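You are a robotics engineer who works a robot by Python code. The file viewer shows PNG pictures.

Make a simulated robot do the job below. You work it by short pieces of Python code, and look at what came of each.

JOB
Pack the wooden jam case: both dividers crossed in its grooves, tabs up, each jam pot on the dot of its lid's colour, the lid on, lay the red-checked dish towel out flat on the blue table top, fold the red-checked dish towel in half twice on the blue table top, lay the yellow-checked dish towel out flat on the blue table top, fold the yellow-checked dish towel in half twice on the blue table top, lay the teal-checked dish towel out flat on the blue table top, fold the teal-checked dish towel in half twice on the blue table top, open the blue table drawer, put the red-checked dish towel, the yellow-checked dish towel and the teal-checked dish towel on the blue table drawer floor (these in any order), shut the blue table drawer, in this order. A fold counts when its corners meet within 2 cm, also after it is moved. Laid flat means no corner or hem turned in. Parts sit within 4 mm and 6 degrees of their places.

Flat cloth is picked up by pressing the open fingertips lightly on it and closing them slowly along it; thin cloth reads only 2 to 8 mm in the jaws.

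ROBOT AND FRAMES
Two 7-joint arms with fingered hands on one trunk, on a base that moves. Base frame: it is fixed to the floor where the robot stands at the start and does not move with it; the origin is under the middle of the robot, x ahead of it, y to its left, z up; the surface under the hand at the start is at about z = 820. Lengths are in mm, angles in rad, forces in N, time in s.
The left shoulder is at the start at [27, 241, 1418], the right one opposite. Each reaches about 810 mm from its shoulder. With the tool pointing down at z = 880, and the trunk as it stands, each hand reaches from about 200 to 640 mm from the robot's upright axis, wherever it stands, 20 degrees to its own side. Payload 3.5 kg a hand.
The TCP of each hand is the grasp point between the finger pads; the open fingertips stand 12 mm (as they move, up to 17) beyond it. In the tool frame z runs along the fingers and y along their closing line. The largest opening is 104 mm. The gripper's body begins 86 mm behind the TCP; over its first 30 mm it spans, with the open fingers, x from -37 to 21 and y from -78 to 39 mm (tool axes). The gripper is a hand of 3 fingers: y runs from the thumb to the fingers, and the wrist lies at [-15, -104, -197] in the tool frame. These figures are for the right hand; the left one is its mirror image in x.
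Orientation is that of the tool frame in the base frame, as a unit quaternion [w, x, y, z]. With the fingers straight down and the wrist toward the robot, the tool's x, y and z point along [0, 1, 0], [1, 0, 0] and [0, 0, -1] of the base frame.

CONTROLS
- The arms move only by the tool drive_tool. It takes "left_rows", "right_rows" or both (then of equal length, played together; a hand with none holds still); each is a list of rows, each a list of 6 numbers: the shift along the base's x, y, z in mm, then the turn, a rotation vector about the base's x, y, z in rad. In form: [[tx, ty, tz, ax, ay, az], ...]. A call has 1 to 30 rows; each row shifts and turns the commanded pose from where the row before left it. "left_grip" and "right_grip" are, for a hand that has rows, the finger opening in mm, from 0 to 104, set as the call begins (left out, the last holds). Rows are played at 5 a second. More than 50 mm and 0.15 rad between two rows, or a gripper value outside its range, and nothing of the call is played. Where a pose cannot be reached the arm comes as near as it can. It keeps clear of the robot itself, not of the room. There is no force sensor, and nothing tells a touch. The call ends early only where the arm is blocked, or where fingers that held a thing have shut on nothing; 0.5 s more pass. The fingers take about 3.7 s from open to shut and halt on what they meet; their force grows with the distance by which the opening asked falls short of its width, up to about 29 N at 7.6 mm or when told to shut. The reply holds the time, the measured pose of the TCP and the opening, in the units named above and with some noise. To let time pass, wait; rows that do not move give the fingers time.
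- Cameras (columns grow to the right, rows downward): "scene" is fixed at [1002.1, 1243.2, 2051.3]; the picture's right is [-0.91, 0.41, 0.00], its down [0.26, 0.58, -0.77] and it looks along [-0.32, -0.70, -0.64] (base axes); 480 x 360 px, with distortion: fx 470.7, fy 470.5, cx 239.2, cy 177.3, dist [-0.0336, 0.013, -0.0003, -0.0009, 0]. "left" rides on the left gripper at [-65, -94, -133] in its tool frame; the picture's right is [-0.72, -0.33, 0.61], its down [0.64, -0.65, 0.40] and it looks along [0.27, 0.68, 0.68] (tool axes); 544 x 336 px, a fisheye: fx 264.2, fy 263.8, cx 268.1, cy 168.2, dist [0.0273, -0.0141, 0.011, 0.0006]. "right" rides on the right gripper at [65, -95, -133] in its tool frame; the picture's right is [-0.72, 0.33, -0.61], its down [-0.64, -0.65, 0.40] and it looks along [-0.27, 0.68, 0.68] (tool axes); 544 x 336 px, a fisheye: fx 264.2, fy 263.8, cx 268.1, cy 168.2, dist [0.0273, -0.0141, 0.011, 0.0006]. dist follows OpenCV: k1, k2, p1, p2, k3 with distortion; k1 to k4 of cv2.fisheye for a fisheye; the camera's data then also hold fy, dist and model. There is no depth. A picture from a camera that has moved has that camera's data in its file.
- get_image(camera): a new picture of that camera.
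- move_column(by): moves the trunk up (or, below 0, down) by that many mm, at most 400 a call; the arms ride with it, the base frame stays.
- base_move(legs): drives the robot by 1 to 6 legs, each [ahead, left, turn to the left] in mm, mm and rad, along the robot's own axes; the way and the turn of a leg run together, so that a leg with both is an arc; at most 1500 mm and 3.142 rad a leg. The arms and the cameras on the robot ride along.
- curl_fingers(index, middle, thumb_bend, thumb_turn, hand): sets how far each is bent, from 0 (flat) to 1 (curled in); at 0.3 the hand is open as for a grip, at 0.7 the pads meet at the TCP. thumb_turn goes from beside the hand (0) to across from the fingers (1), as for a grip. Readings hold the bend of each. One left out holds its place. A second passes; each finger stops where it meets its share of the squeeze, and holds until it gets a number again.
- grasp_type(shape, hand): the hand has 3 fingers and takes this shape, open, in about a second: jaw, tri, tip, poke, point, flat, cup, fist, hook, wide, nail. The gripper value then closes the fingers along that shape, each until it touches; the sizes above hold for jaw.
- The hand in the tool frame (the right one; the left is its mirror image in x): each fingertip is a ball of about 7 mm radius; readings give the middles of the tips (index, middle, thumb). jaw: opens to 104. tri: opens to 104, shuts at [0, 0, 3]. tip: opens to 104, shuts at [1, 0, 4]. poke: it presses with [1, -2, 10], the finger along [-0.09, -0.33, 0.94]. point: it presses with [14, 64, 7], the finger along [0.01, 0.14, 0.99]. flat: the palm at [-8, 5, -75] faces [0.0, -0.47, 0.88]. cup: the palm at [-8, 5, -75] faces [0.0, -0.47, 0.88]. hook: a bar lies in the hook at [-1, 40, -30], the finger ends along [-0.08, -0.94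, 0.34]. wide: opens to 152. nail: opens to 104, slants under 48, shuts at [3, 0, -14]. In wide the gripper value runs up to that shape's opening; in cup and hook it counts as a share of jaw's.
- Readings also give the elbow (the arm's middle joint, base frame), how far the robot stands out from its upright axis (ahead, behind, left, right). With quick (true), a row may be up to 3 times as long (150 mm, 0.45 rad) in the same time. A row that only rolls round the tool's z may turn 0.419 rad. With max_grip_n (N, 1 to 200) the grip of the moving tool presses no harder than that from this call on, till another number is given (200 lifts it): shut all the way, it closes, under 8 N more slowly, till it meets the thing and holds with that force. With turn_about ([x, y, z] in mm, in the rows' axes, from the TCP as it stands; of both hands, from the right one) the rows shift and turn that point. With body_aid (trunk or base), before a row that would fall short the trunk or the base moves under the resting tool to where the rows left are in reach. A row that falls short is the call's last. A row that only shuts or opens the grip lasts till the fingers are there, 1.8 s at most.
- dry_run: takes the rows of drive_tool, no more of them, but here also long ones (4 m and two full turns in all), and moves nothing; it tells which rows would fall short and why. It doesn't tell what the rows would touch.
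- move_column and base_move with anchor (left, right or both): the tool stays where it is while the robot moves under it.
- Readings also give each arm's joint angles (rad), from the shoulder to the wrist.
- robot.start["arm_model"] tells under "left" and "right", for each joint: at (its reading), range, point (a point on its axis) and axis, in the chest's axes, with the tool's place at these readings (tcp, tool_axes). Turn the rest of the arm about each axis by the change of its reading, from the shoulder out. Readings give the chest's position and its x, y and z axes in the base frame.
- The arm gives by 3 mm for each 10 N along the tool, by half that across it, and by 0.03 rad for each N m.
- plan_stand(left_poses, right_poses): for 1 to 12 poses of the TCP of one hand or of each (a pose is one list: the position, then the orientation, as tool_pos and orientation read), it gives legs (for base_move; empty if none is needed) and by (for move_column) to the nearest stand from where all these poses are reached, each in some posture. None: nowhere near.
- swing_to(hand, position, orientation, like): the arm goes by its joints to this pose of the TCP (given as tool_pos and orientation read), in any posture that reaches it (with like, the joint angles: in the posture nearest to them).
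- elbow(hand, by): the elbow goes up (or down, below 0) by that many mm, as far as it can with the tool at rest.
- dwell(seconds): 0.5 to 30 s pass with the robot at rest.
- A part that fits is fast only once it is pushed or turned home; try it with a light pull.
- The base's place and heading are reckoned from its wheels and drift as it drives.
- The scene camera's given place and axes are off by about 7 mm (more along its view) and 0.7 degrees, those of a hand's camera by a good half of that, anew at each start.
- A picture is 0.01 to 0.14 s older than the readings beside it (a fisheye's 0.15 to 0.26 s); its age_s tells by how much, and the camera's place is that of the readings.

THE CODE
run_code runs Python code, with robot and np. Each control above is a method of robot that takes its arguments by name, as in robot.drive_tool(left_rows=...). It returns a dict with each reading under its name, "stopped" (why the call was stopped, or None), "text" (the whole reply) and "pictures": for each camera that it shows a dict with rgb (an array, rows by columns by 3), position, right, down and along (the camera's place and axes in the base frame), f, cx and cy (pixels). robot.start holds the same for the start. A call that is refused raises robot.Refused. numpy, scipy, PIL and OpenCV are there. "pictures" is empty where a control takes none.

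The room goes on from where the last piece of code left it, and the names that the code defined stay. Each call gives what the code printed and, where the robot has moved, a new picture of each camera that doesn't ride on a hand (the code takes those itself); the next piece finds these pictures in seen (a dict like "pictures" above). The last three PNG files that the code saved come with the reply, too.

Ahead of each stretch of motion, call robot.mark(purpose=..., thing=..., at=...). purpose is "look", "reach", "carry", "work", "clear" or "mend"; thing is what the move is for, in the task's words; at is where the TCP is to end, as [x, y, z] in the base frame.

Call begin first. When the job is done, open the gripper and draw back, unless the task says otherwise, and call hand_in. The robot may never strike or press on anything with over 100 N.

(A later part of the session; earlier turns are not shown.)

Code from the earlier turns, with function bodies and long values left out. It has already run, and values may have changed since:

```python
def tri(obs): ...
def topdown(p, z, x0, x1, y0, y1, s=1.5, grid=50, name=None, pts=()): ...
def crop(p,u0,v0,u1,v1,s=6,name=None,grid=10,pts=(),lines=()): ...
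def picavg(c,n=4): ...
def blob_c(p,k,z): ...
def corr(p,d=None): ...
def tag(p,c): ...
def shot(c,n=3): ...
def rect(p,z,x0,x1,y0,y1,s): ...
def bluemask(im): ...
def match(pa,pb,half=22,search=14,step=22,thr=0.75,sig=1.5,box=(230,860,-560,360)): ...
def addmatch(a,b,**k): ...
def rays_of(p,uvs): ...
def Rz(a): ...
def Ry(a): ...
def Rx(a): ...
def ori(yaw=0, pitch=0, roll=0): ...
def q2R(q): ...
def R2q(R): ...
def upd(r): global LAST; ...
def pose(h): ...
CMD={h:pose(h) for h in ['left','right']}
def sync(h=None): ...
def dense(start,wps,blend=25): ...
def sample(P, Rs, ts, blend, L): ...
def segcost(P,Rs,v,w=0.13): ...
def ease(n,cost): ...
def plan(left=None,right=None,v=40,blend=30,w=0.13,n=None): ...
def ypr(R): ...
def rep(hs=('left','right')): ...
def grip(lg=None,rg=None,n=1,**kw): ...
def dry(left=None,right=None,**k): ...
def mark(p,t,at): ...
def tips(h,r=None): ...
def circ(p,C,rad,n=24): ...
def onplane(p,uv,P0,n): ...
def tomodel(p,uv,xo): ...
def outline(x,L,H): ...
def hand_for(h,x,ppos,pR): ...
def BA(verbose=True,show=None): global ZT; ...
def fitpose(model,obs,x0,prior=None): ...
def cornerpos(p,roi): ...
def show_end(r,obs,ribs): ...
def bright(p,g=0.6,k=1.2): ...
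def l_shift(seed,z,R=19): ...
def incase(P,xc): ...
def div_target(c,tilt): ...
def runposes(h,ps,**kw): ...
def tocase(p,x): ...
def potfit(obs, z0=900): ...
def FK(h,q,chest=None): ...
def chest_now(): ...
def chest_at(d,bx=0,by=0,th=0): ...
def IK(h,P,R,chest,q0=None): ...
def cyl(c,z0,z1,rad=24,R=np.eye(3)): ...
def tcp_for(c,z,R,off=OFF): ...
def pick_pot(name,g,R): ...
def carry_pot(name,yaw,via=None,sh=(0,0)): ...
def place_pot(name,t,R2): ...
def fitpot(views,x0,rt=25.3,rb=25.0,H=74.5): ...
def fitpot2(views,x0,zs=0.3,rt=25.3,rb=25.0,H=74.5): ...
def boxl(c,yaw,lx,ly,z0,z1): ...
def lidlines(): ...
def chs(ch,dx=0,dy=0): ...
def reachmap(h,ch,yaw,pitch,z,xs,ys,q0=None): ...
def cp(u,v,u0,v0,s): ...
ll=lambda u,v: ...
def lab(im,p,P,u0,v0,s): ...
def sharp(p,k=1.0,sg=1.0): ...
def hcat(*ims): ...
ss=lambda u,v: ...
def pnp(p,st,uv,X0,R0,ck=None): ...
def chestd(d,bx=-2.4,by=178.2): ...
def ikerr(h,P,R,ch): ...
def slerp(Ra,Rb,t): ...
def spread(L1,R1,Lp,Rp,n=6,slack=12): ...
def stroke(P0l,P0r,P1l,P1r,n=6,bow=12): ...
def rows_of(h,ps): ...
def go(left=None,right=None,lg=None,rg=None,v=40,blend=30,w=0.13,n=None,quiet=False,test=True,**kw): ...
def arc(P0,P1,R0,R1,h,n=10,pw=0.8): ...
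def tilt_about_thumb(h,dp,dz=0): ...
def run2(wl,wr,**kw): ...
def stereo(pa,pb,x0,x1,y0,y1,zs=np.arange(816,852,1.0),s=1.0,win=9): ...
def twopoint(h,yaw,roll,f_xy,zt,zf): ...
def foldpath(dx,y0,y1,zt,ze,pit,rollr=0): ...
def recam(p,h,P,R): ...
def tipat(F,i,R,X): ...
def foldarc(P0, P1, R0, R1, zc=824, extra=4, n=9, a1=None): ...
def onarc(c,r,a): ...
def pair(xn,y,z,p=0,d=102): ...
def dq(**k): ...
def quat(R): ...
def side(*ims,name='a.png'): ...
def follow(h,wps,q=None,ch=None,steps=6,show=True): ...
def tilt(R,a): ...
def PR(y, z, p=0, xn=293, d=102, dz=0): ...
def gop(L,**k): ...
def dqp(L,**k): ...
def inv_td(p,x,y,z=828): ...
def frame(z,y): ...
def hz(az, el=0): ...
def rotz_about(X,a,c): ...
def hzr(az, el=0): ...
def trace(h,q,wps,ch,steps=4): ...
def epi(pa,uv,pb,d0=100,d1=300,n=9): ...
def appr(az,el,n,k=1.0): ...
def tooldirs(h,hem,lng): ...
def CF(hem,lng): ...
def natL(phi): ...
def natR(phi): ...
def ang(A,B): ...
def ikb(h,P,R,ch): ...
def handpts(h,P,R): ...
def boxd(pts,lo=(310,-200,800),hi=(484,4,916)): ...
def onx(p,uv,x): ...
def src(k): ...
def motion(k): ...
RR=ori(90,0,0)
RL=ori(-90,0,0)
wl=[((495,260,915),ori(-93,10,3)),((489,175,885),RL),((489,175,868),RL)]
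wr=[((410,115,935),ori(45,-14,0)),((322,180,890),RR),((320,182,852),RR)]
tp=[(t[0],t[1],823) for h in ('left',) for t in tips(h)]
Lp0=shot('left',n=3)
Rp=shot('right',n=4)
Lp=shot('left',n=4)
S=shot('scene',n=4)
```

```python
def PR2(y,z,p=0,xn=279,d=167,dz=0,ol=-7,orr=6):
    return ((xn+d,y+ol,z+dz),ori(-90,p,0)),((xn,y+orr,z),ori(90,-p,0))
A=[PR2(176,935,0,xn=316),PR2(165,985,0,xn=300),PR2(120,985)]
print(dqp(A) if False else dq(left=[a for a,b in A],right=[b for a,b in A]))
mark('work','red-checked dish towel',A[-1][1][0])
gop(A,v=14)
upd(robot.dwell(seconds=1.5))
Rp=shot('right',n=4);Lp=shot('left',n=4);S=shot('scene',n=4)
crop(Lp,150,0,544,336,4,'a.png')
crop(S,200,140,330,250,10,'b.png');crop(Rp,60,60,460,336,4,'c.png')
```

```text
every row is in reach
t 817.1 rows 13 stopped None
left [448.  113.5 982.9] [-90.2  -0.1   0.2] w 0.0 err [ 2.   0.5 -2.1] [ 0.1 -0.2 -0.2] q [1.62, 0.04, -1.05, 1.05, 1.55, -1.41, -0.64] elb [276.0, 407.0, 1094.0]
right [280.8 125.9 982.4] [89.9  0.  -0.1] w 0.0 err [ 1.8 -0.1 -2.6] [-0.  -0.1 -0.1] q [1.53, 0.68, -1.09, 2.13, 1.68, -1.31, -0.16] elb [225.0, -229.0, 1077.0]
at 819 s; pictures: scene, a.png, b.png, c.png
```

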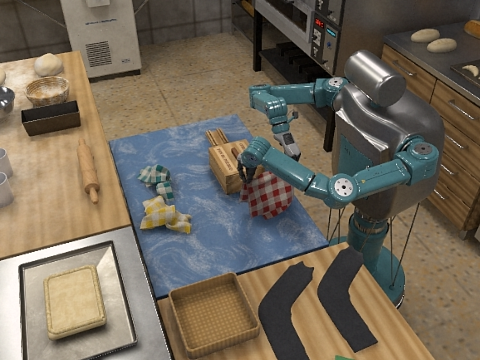

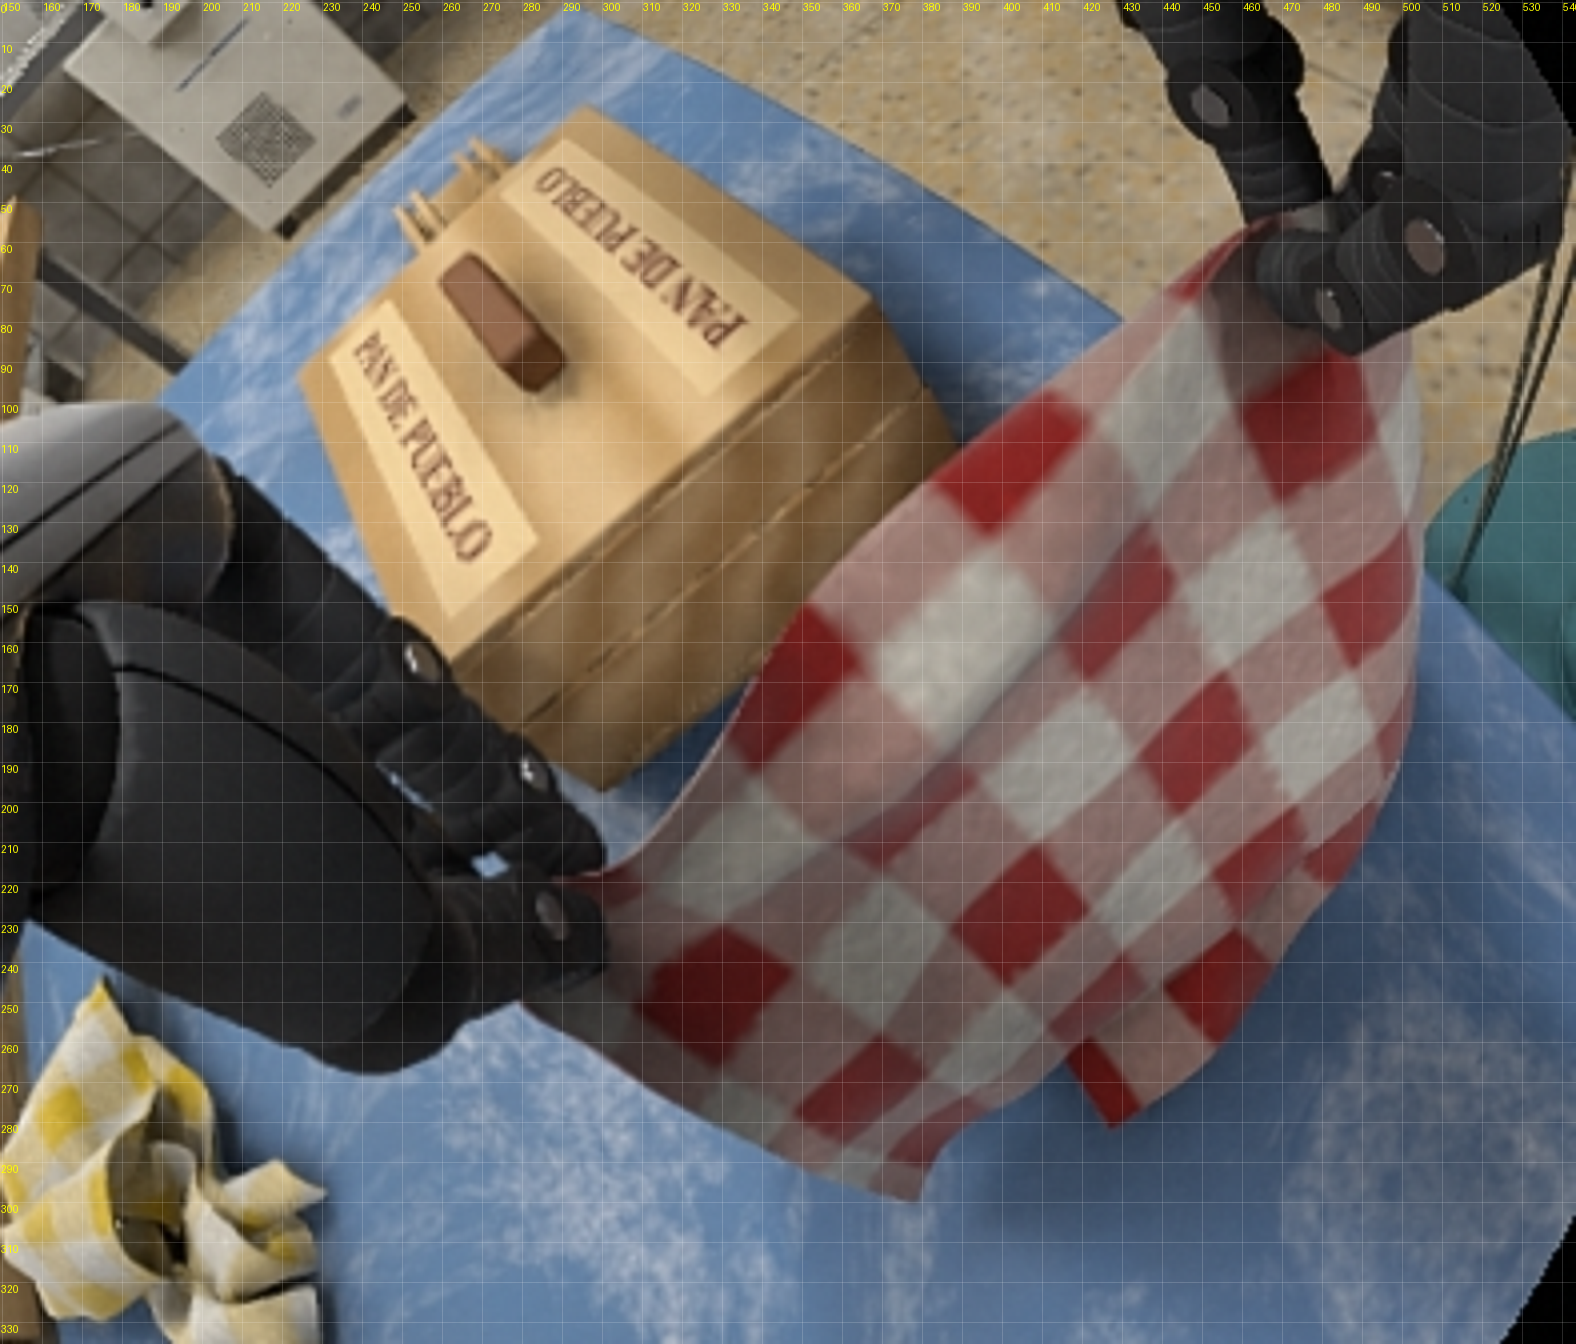

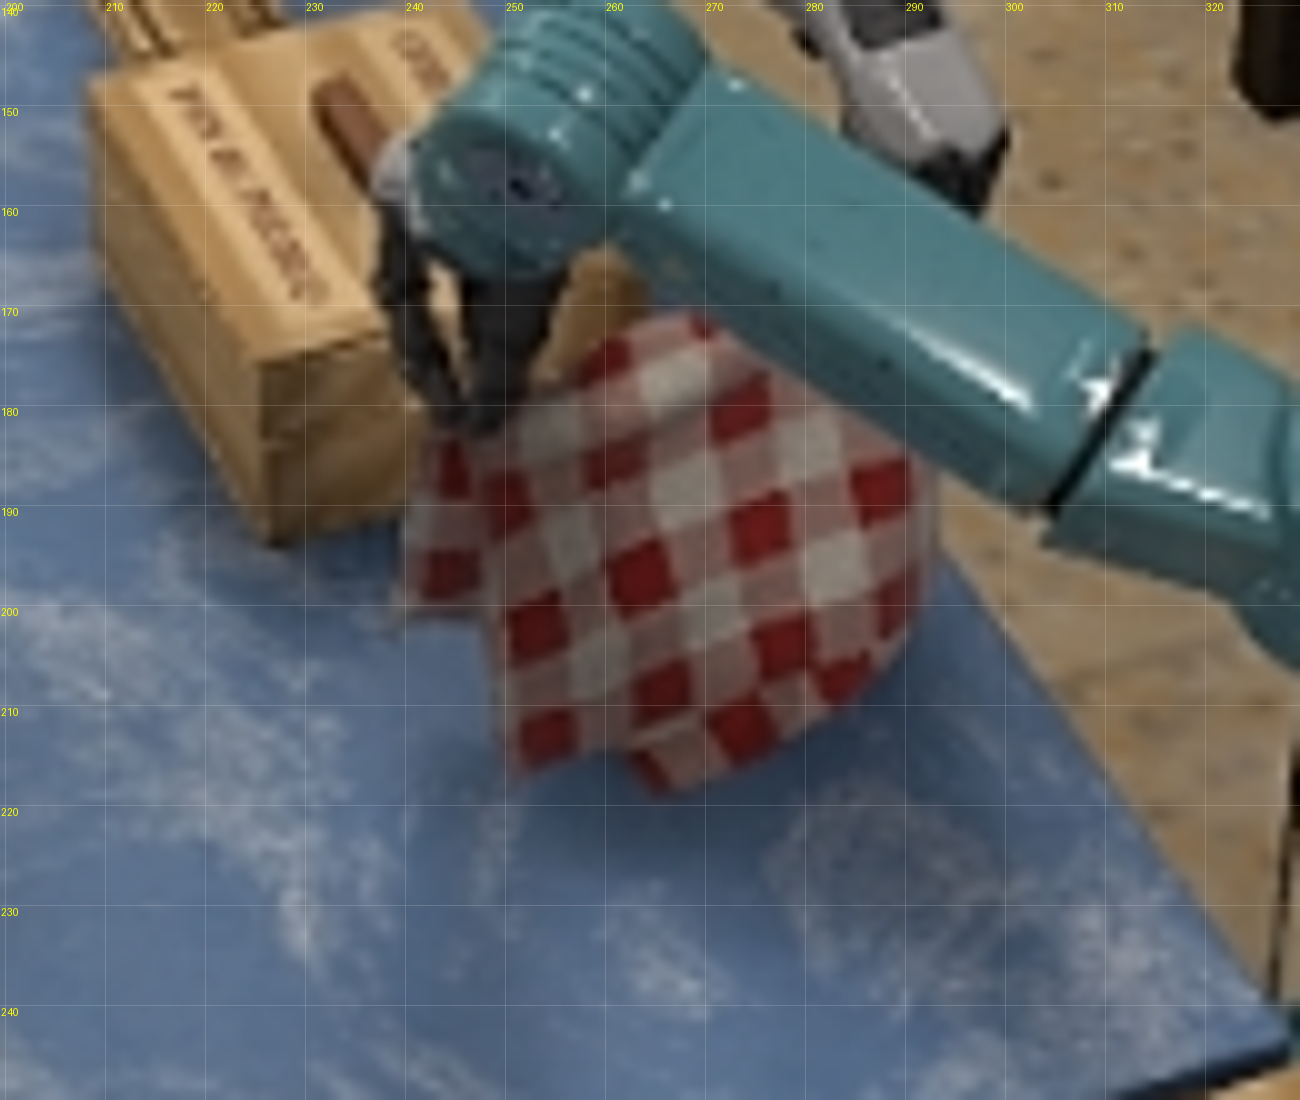

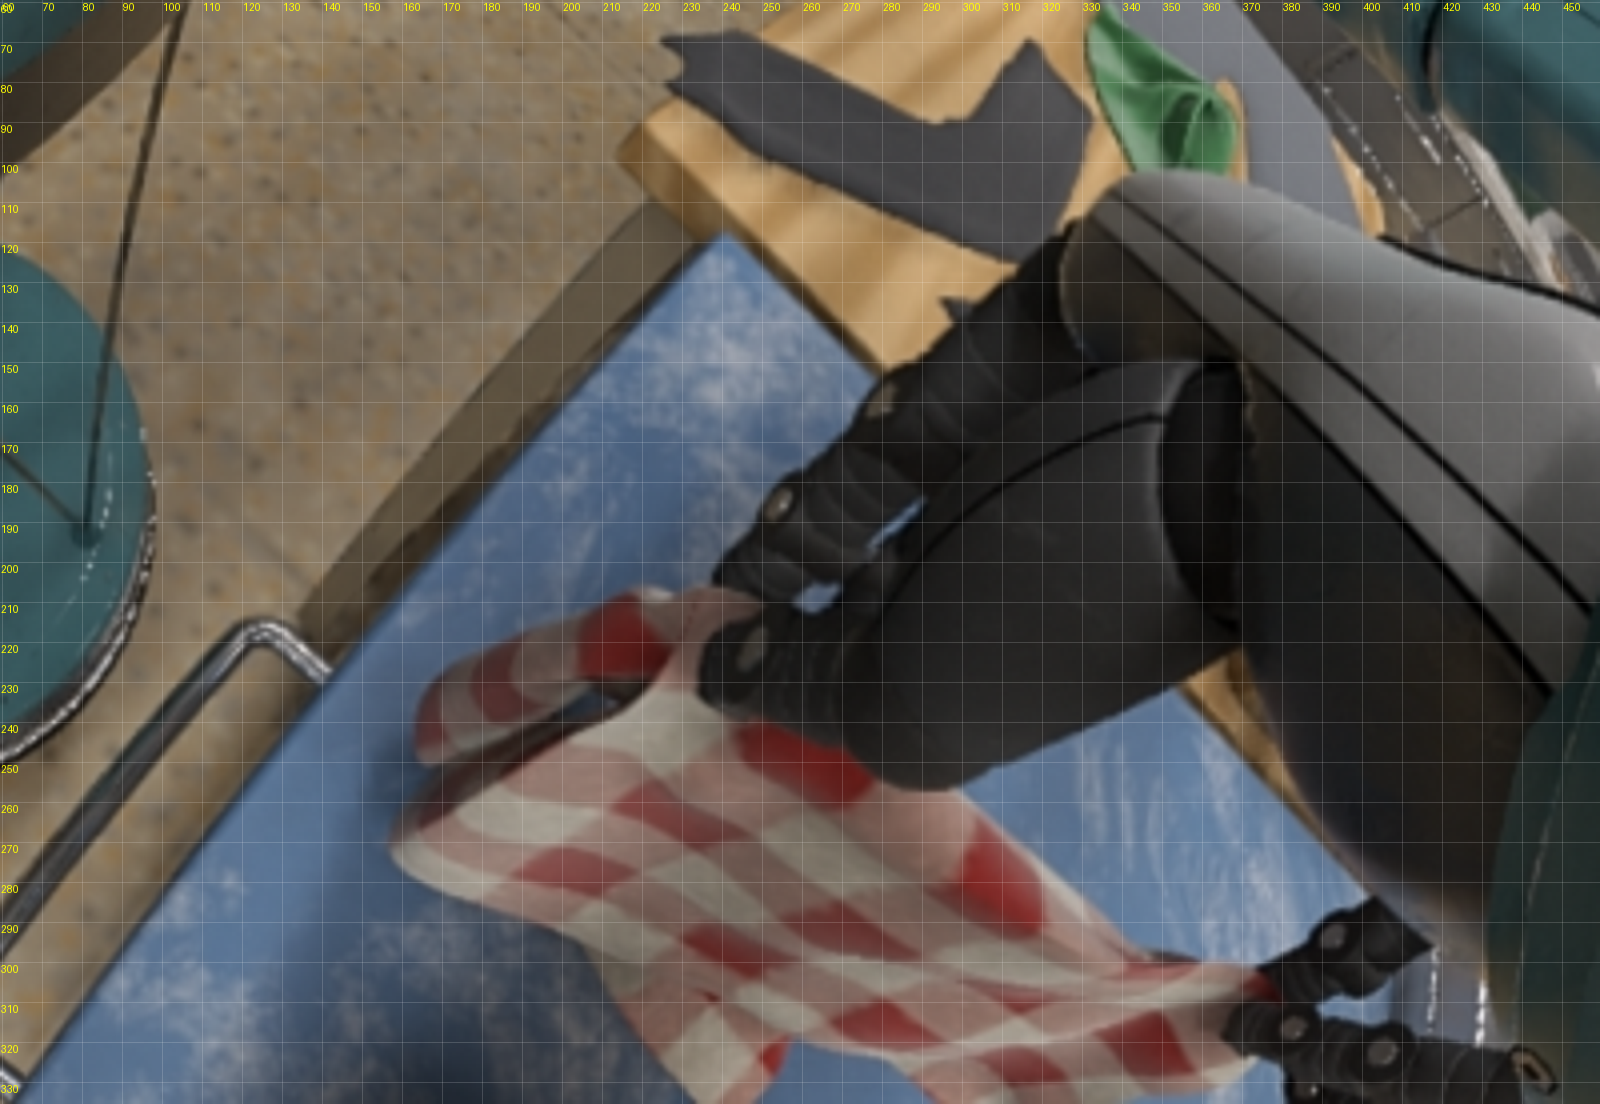

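```python
J=np.mean(tips('left'),0); JR=np.mean(tips('right'),0); print(J,JR)
for nm,a_,b_ in [('inner',(428,281.5),(265.5,219.5)),('outer',(378,300),(250,217.5)),('inner hem pt',(415,264),(261.5,214.5))]:
    X,e=tri([(Lp,a_),(S,b_)]); print(nm,X,e,np.linalg.norm(X-J).round(),np.linalg.norm(X-JR).round())
crop(bright(sharp(S),0.7,1.3),228,172,278,226,22,'a.png')
crop(bright(Rp,0.7,1.3),140,190,400,336,6,'b.png')
```

```text
[449.8  119.36 981.05] [282.27 122.53 979.3 ]
inner [406.9 183.5 820.2] [[0.7, -0.0], [-0.2, -0.0]] 178.0 211.0
outer [460.1 169.  837.9] [[-2.6, -0.4], [0.7, 0.3]] 152.0 232.0
inner hem pt [409.2 159.3 824.7] [[-1.2, 0.0], [0.3, 0.1]] 166.0 203.0
at 819 s; pictures: a.png, b.png
```

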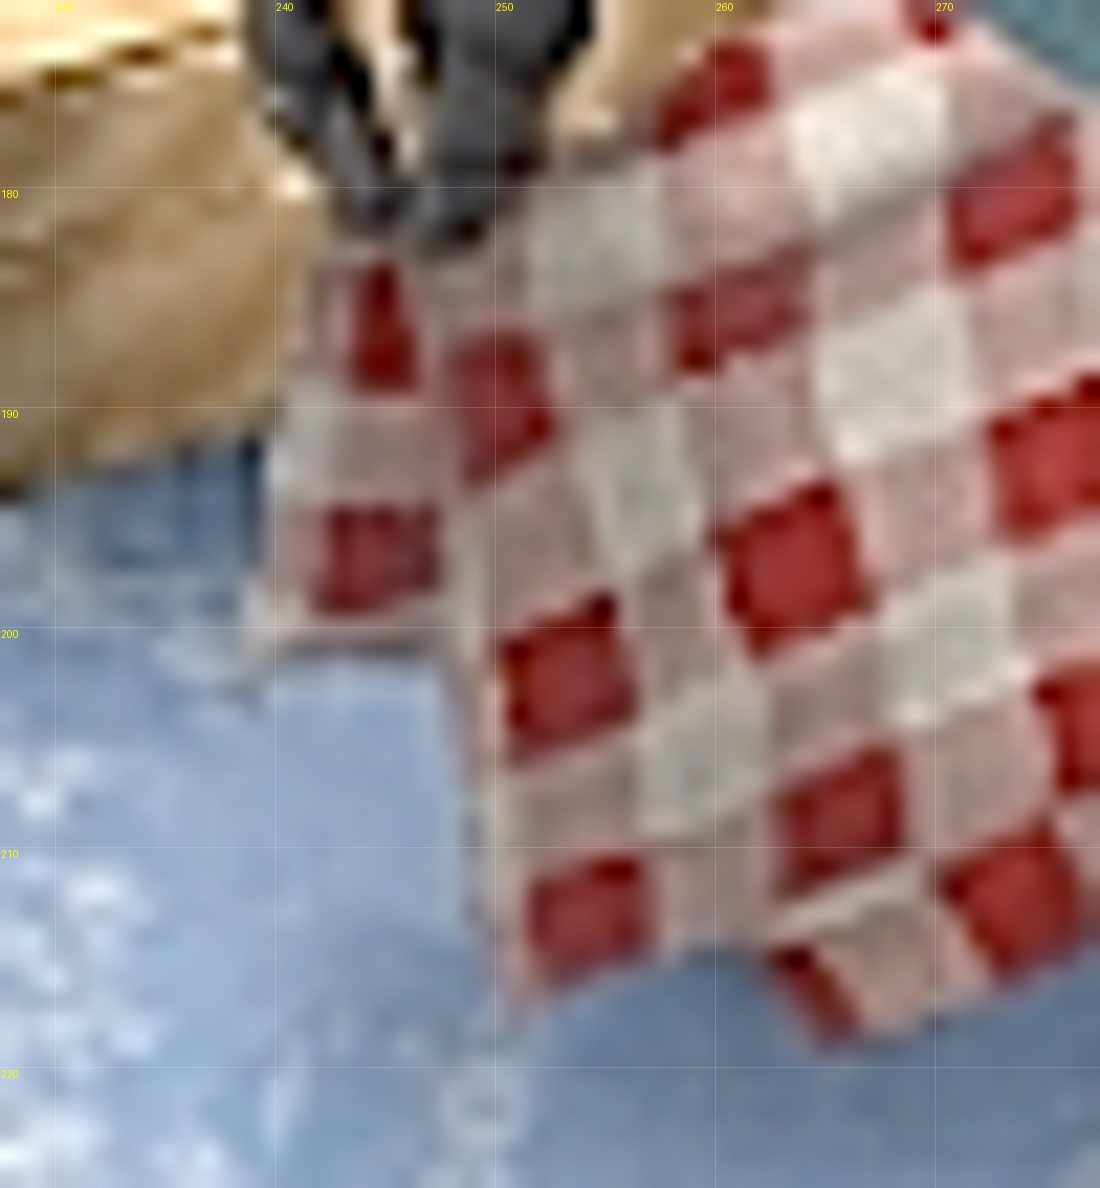

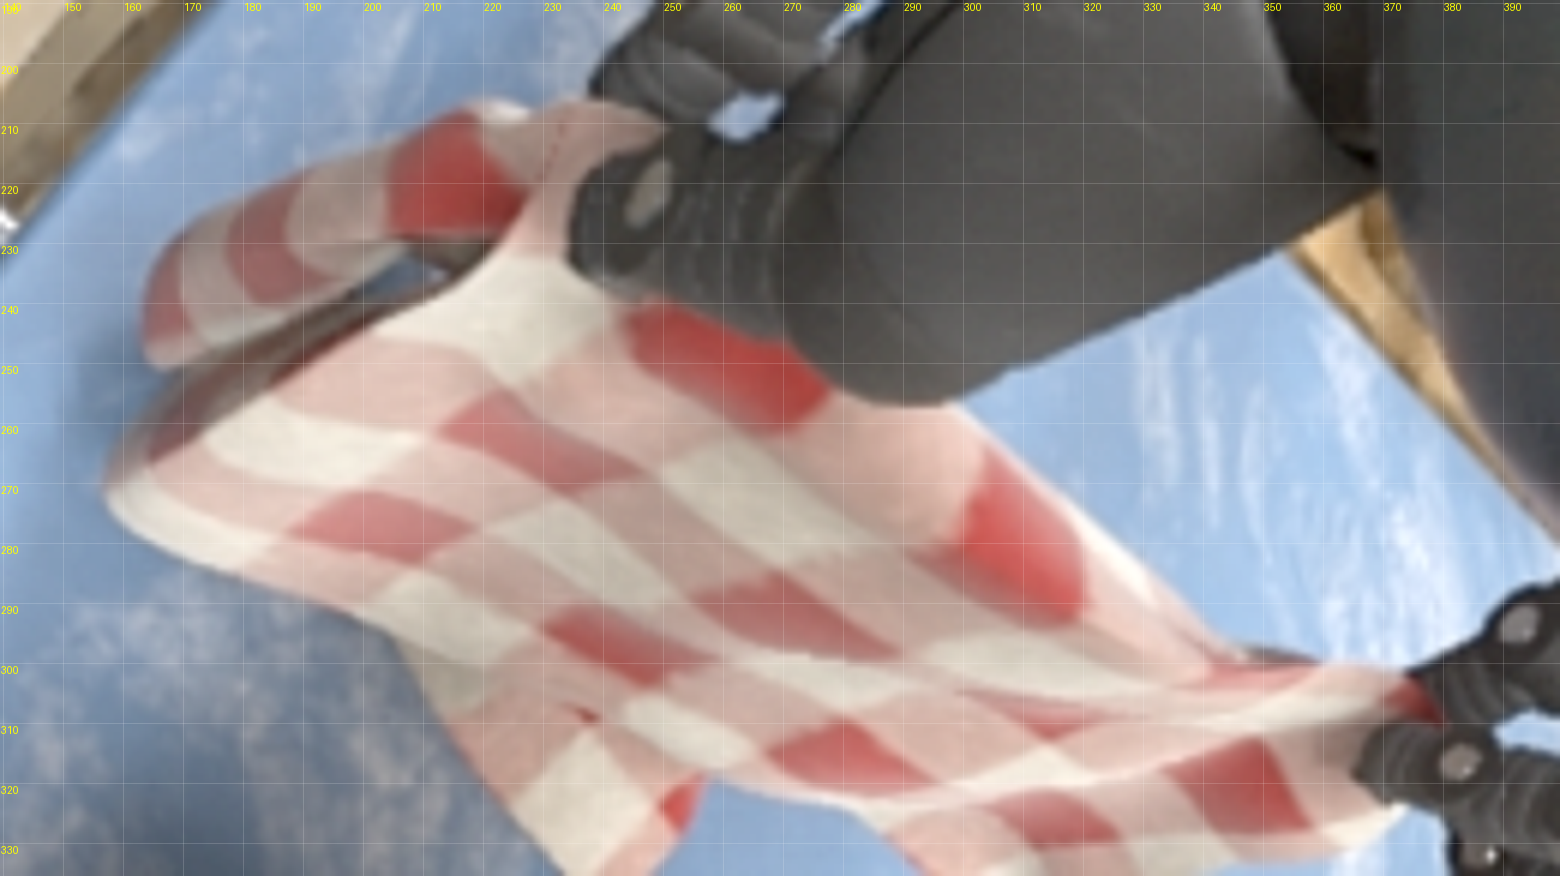

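```python
def TP(a,xf,zf,y,af,d=165):
    s,c=np.sin(np.radians(a)),np.cos(np.radians(a))
    return ((xf,y-7,zf),tilt(ori(-90,0,0),-af)),((xf-d*c,y+6,zf+d*s),tilt(ori(90,0,0),-a))
A=[TP(20,436,1000,135,12),TP(46,425,1000,160,26)]
print(dq(left=[a for a,b in A],right=[b for a,b in A]))
l,r=A[-1]; hl=handpts('left',*l); hr=handpts('right',*r)
print(np.linalg.norm(hl[:,None]-hr[None],axis=2).min(), l[1][:,2], r[1][:,2])
follow('left',[a for a,b in A]); follow('right',[b for a,b in A])
```

```text
every row is in reach
30.966452889396393 [-0.44  0.   -0.9 ] [-0.72  0.   -0.69]
   [ 436.  128. 1000.] [ 1.67 -0.02 -1.    0.84  1.68 -1.57 -0.66] 0.0 [ 277.  392. 1109.]
   [ 425.  153. 1000.] [ 1.7  -0.09 -0.96  0.52  1.78 -1.75 -0.73] 0.0 [ 274.  372. 1121.]
   [ 280.95  141.   1056.43] [ 1.65  0.51 -1.03  1.77  2.03 -1.5  -0.12] 0.0 [ 253. -186. 1106.]
   [ 310.38  166.   1118.69] [ 1.73  0.25 -1.03  1.18  2.31 -1.75 -0.08] 0.0 [ 277. -111. 1126.]
at 819 s; pictures: scene
```

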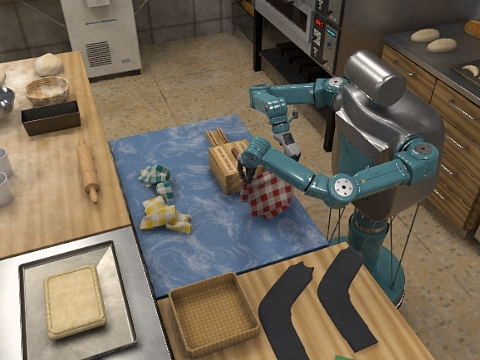

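```python
mark('mend','red-checked dish towel',A[-1][1][0])
go(left=[a for a,b in A],right=[b for a,b in A],v=14,w=0.08)
upd(robot.dwell(seconds=2))
Rp=shot('right',n=4);Lp=shot('left',n=4);S=shot('scene',n=4)
crop(Lp,150,0,544,336,4,'a.png')
crop(bright(sharp(S),0.8,1.2),215,120,335,230,10,'b.png');crop(Rp,60,60,460,336,4,'c.png')
```

```text
t 821.8 rows 13 stopped None
left [427.1 153.1 997.9] [-90.   -0.1 -26.1] w 0.0 err [ 2.1  0.1 -2.1] [ 0.1  0.1 -0. ] q [1.75, -0.09, -1.14, 0.46, 1.95, -1.71, -0.78] elb [273.0, 368.0, 1132.0]
right [ 312.4  165.8 1116.9] [90.3 -0.2 45.5] w 0.0 err [ 2.  -0.2 -1.8] [-0.2 -0.5  0.3] q [1.72, 0.24, -1.02, 1.16, 2.29, -1.76, -0.1] elb [277.0, -108.0, 1126.0]
at 824 s; pictures: scene, a.png, b.png, c.png
```

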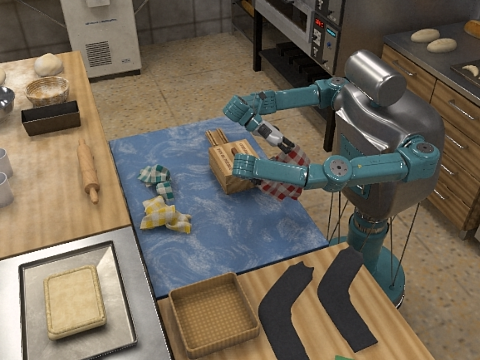

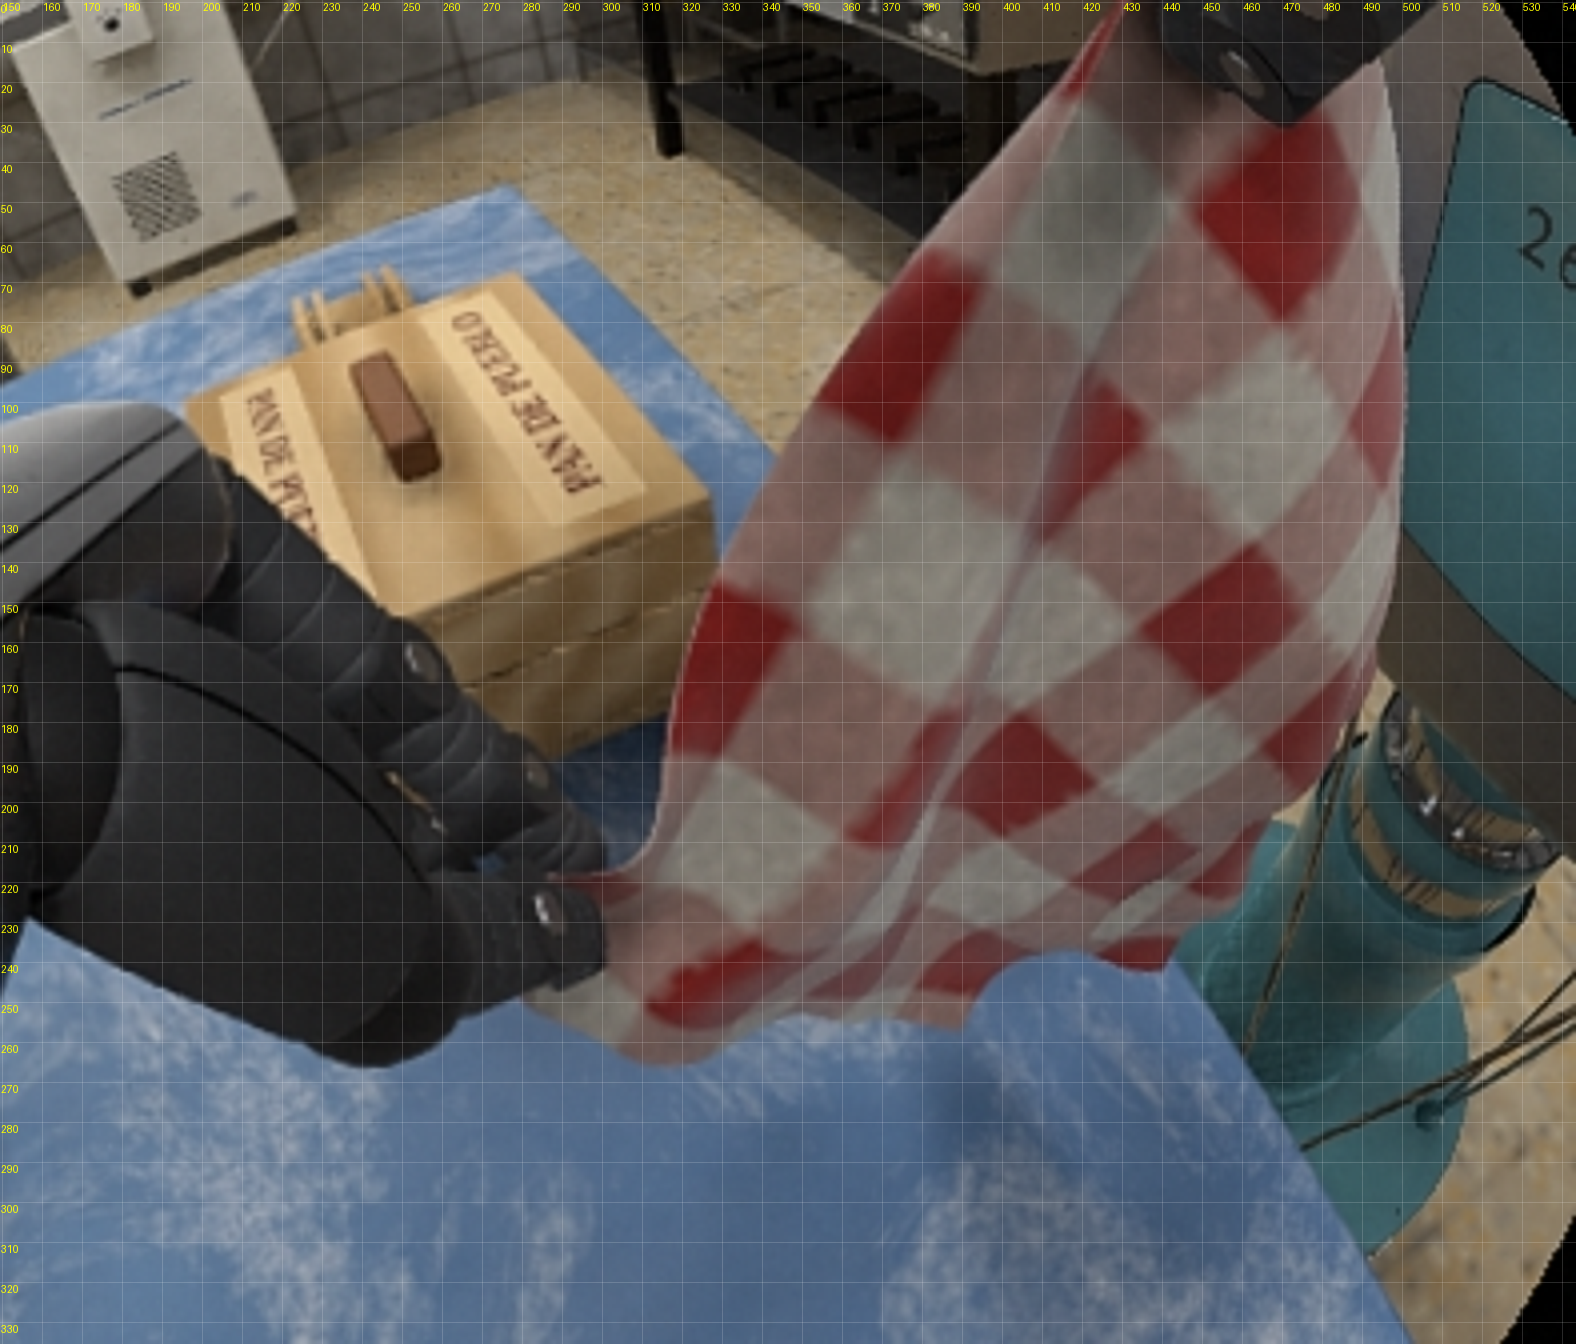

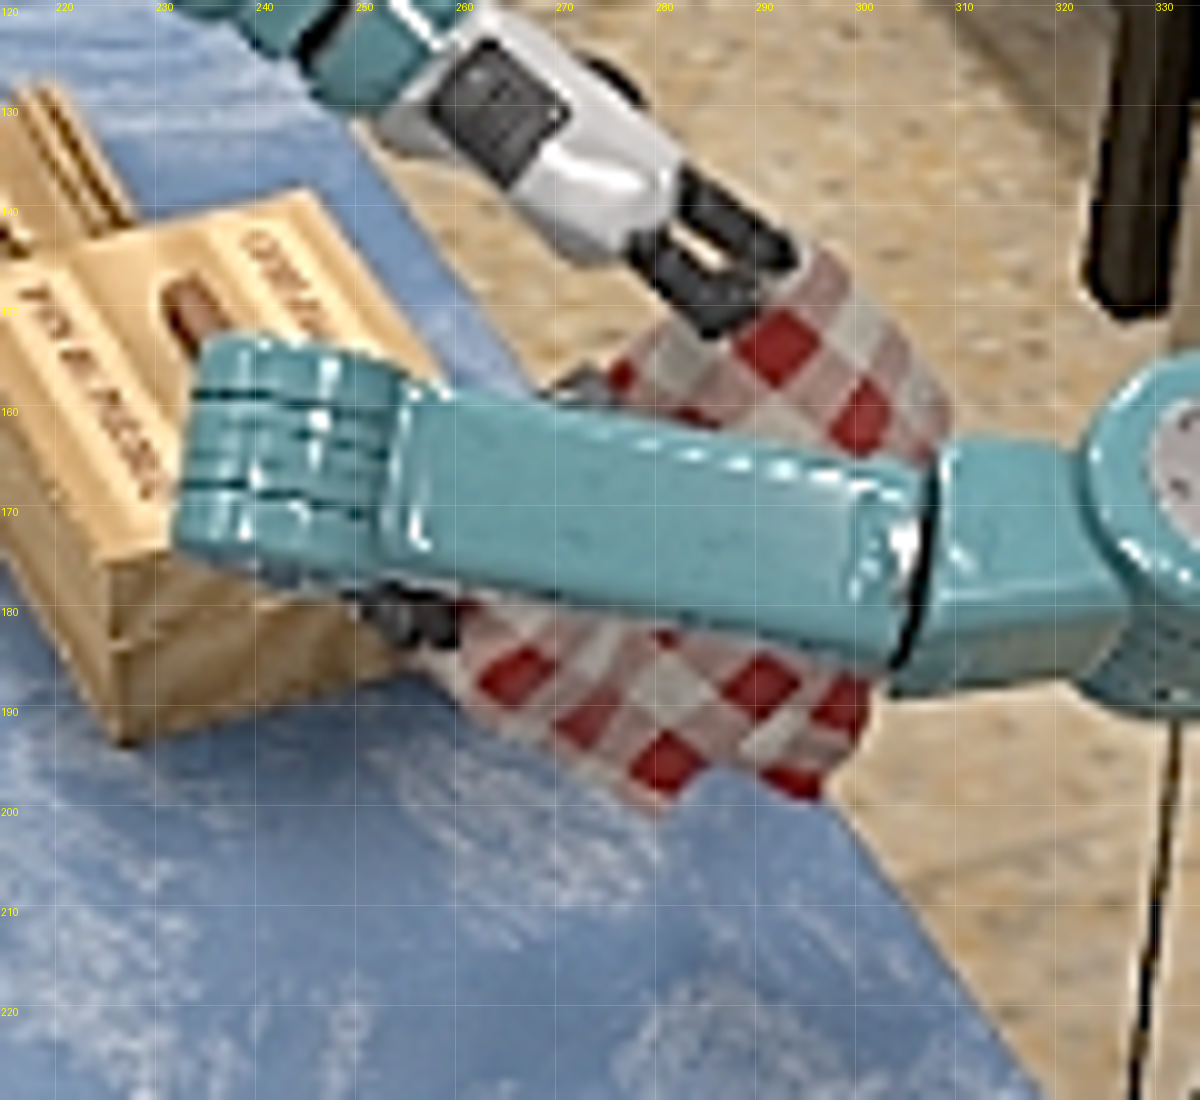

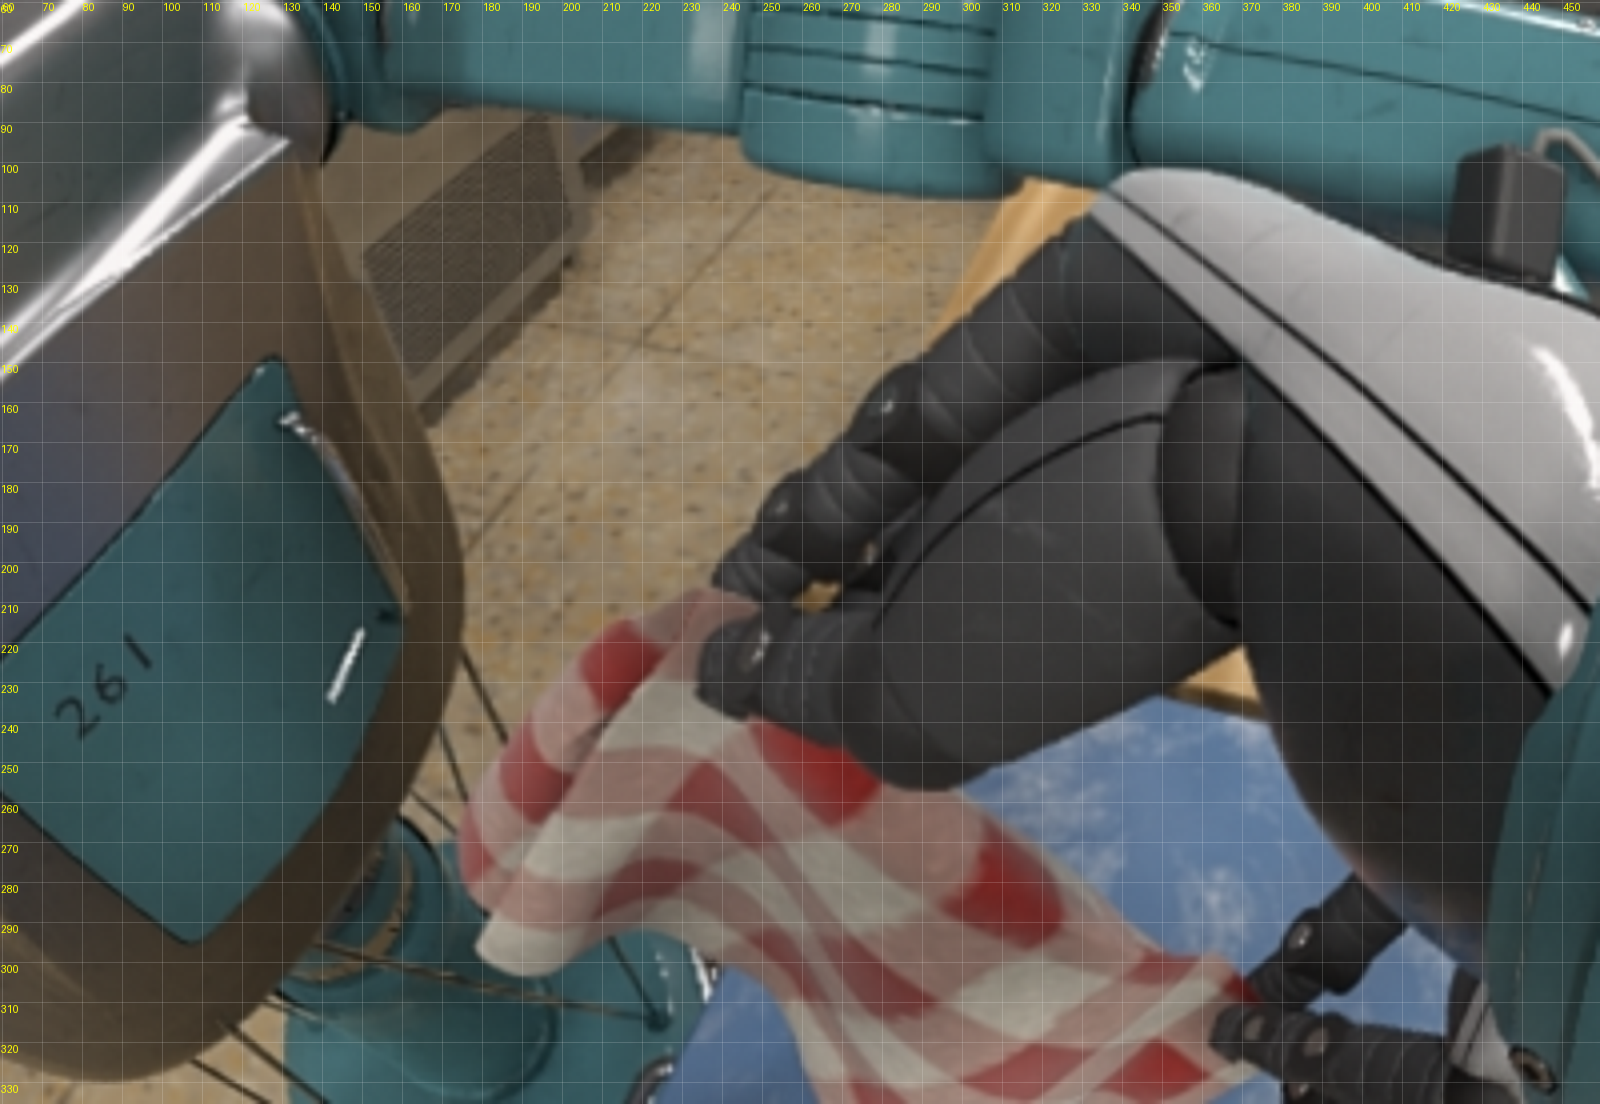

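```python
Pn=np.array(CMD['right'][0]); a=62; s,c=np.sin(np.radians(a)),np.cos(np.radians(a))
Pf=np.array([Pn[0]+163*c,153,Pn[2]-163*s]); print(Pf)
Rf=tilt(ori(-90,0,0),-34)
print(dq(left=[(Pf,Rf)],right=[(Pn,tilt(ori(90,0,0),-55))]))
mark('mend','red-checked dish towel',Pf)
go(left=[(Pf,Rf)],right=[(Pn,tilt(ori(90,0,0),-55))],v=10,w=0.06)
Lp=shot('left',n=3);S=shot('scene',n=4);Rp=shot('right',n=3)
crop(Lp,150,0,544,336,4,'a.png')
crop(bright(sharp(S),0.8,1.2),215,120,335,230,10,'b.png');crop(Rp,60,60,460,336,4,'c.png')
```

```text
[386.91 153.   974.77]
every row is in reach
t 825.4 rows 6 stopped None
left [389.  153.6 972.7] [-90.1  -0.1 -34. ] w 0.0 err [ 2.1  0.6 -2.1] [ 0.1 -0.  -0.1] q [1.66, 0.04, -1.24, 0.75, 2.1, -1.65, -0.61] elb [277.0, 407.0, 1099.0]
right [ 312.9  165.7 1117. ] [90.2 -0.2 54.6] w 0.0 err [ 2.5 -0.3 -1.7] [-0.2 -0.4  0.2] q [1.7, 0.22, -1.04, 1.07, 2.38, -1.8, -0.06] elb [278.0, -100.0, 1117.0]
at 826 s; pictures: scene, a.png, b.png, c.png
```

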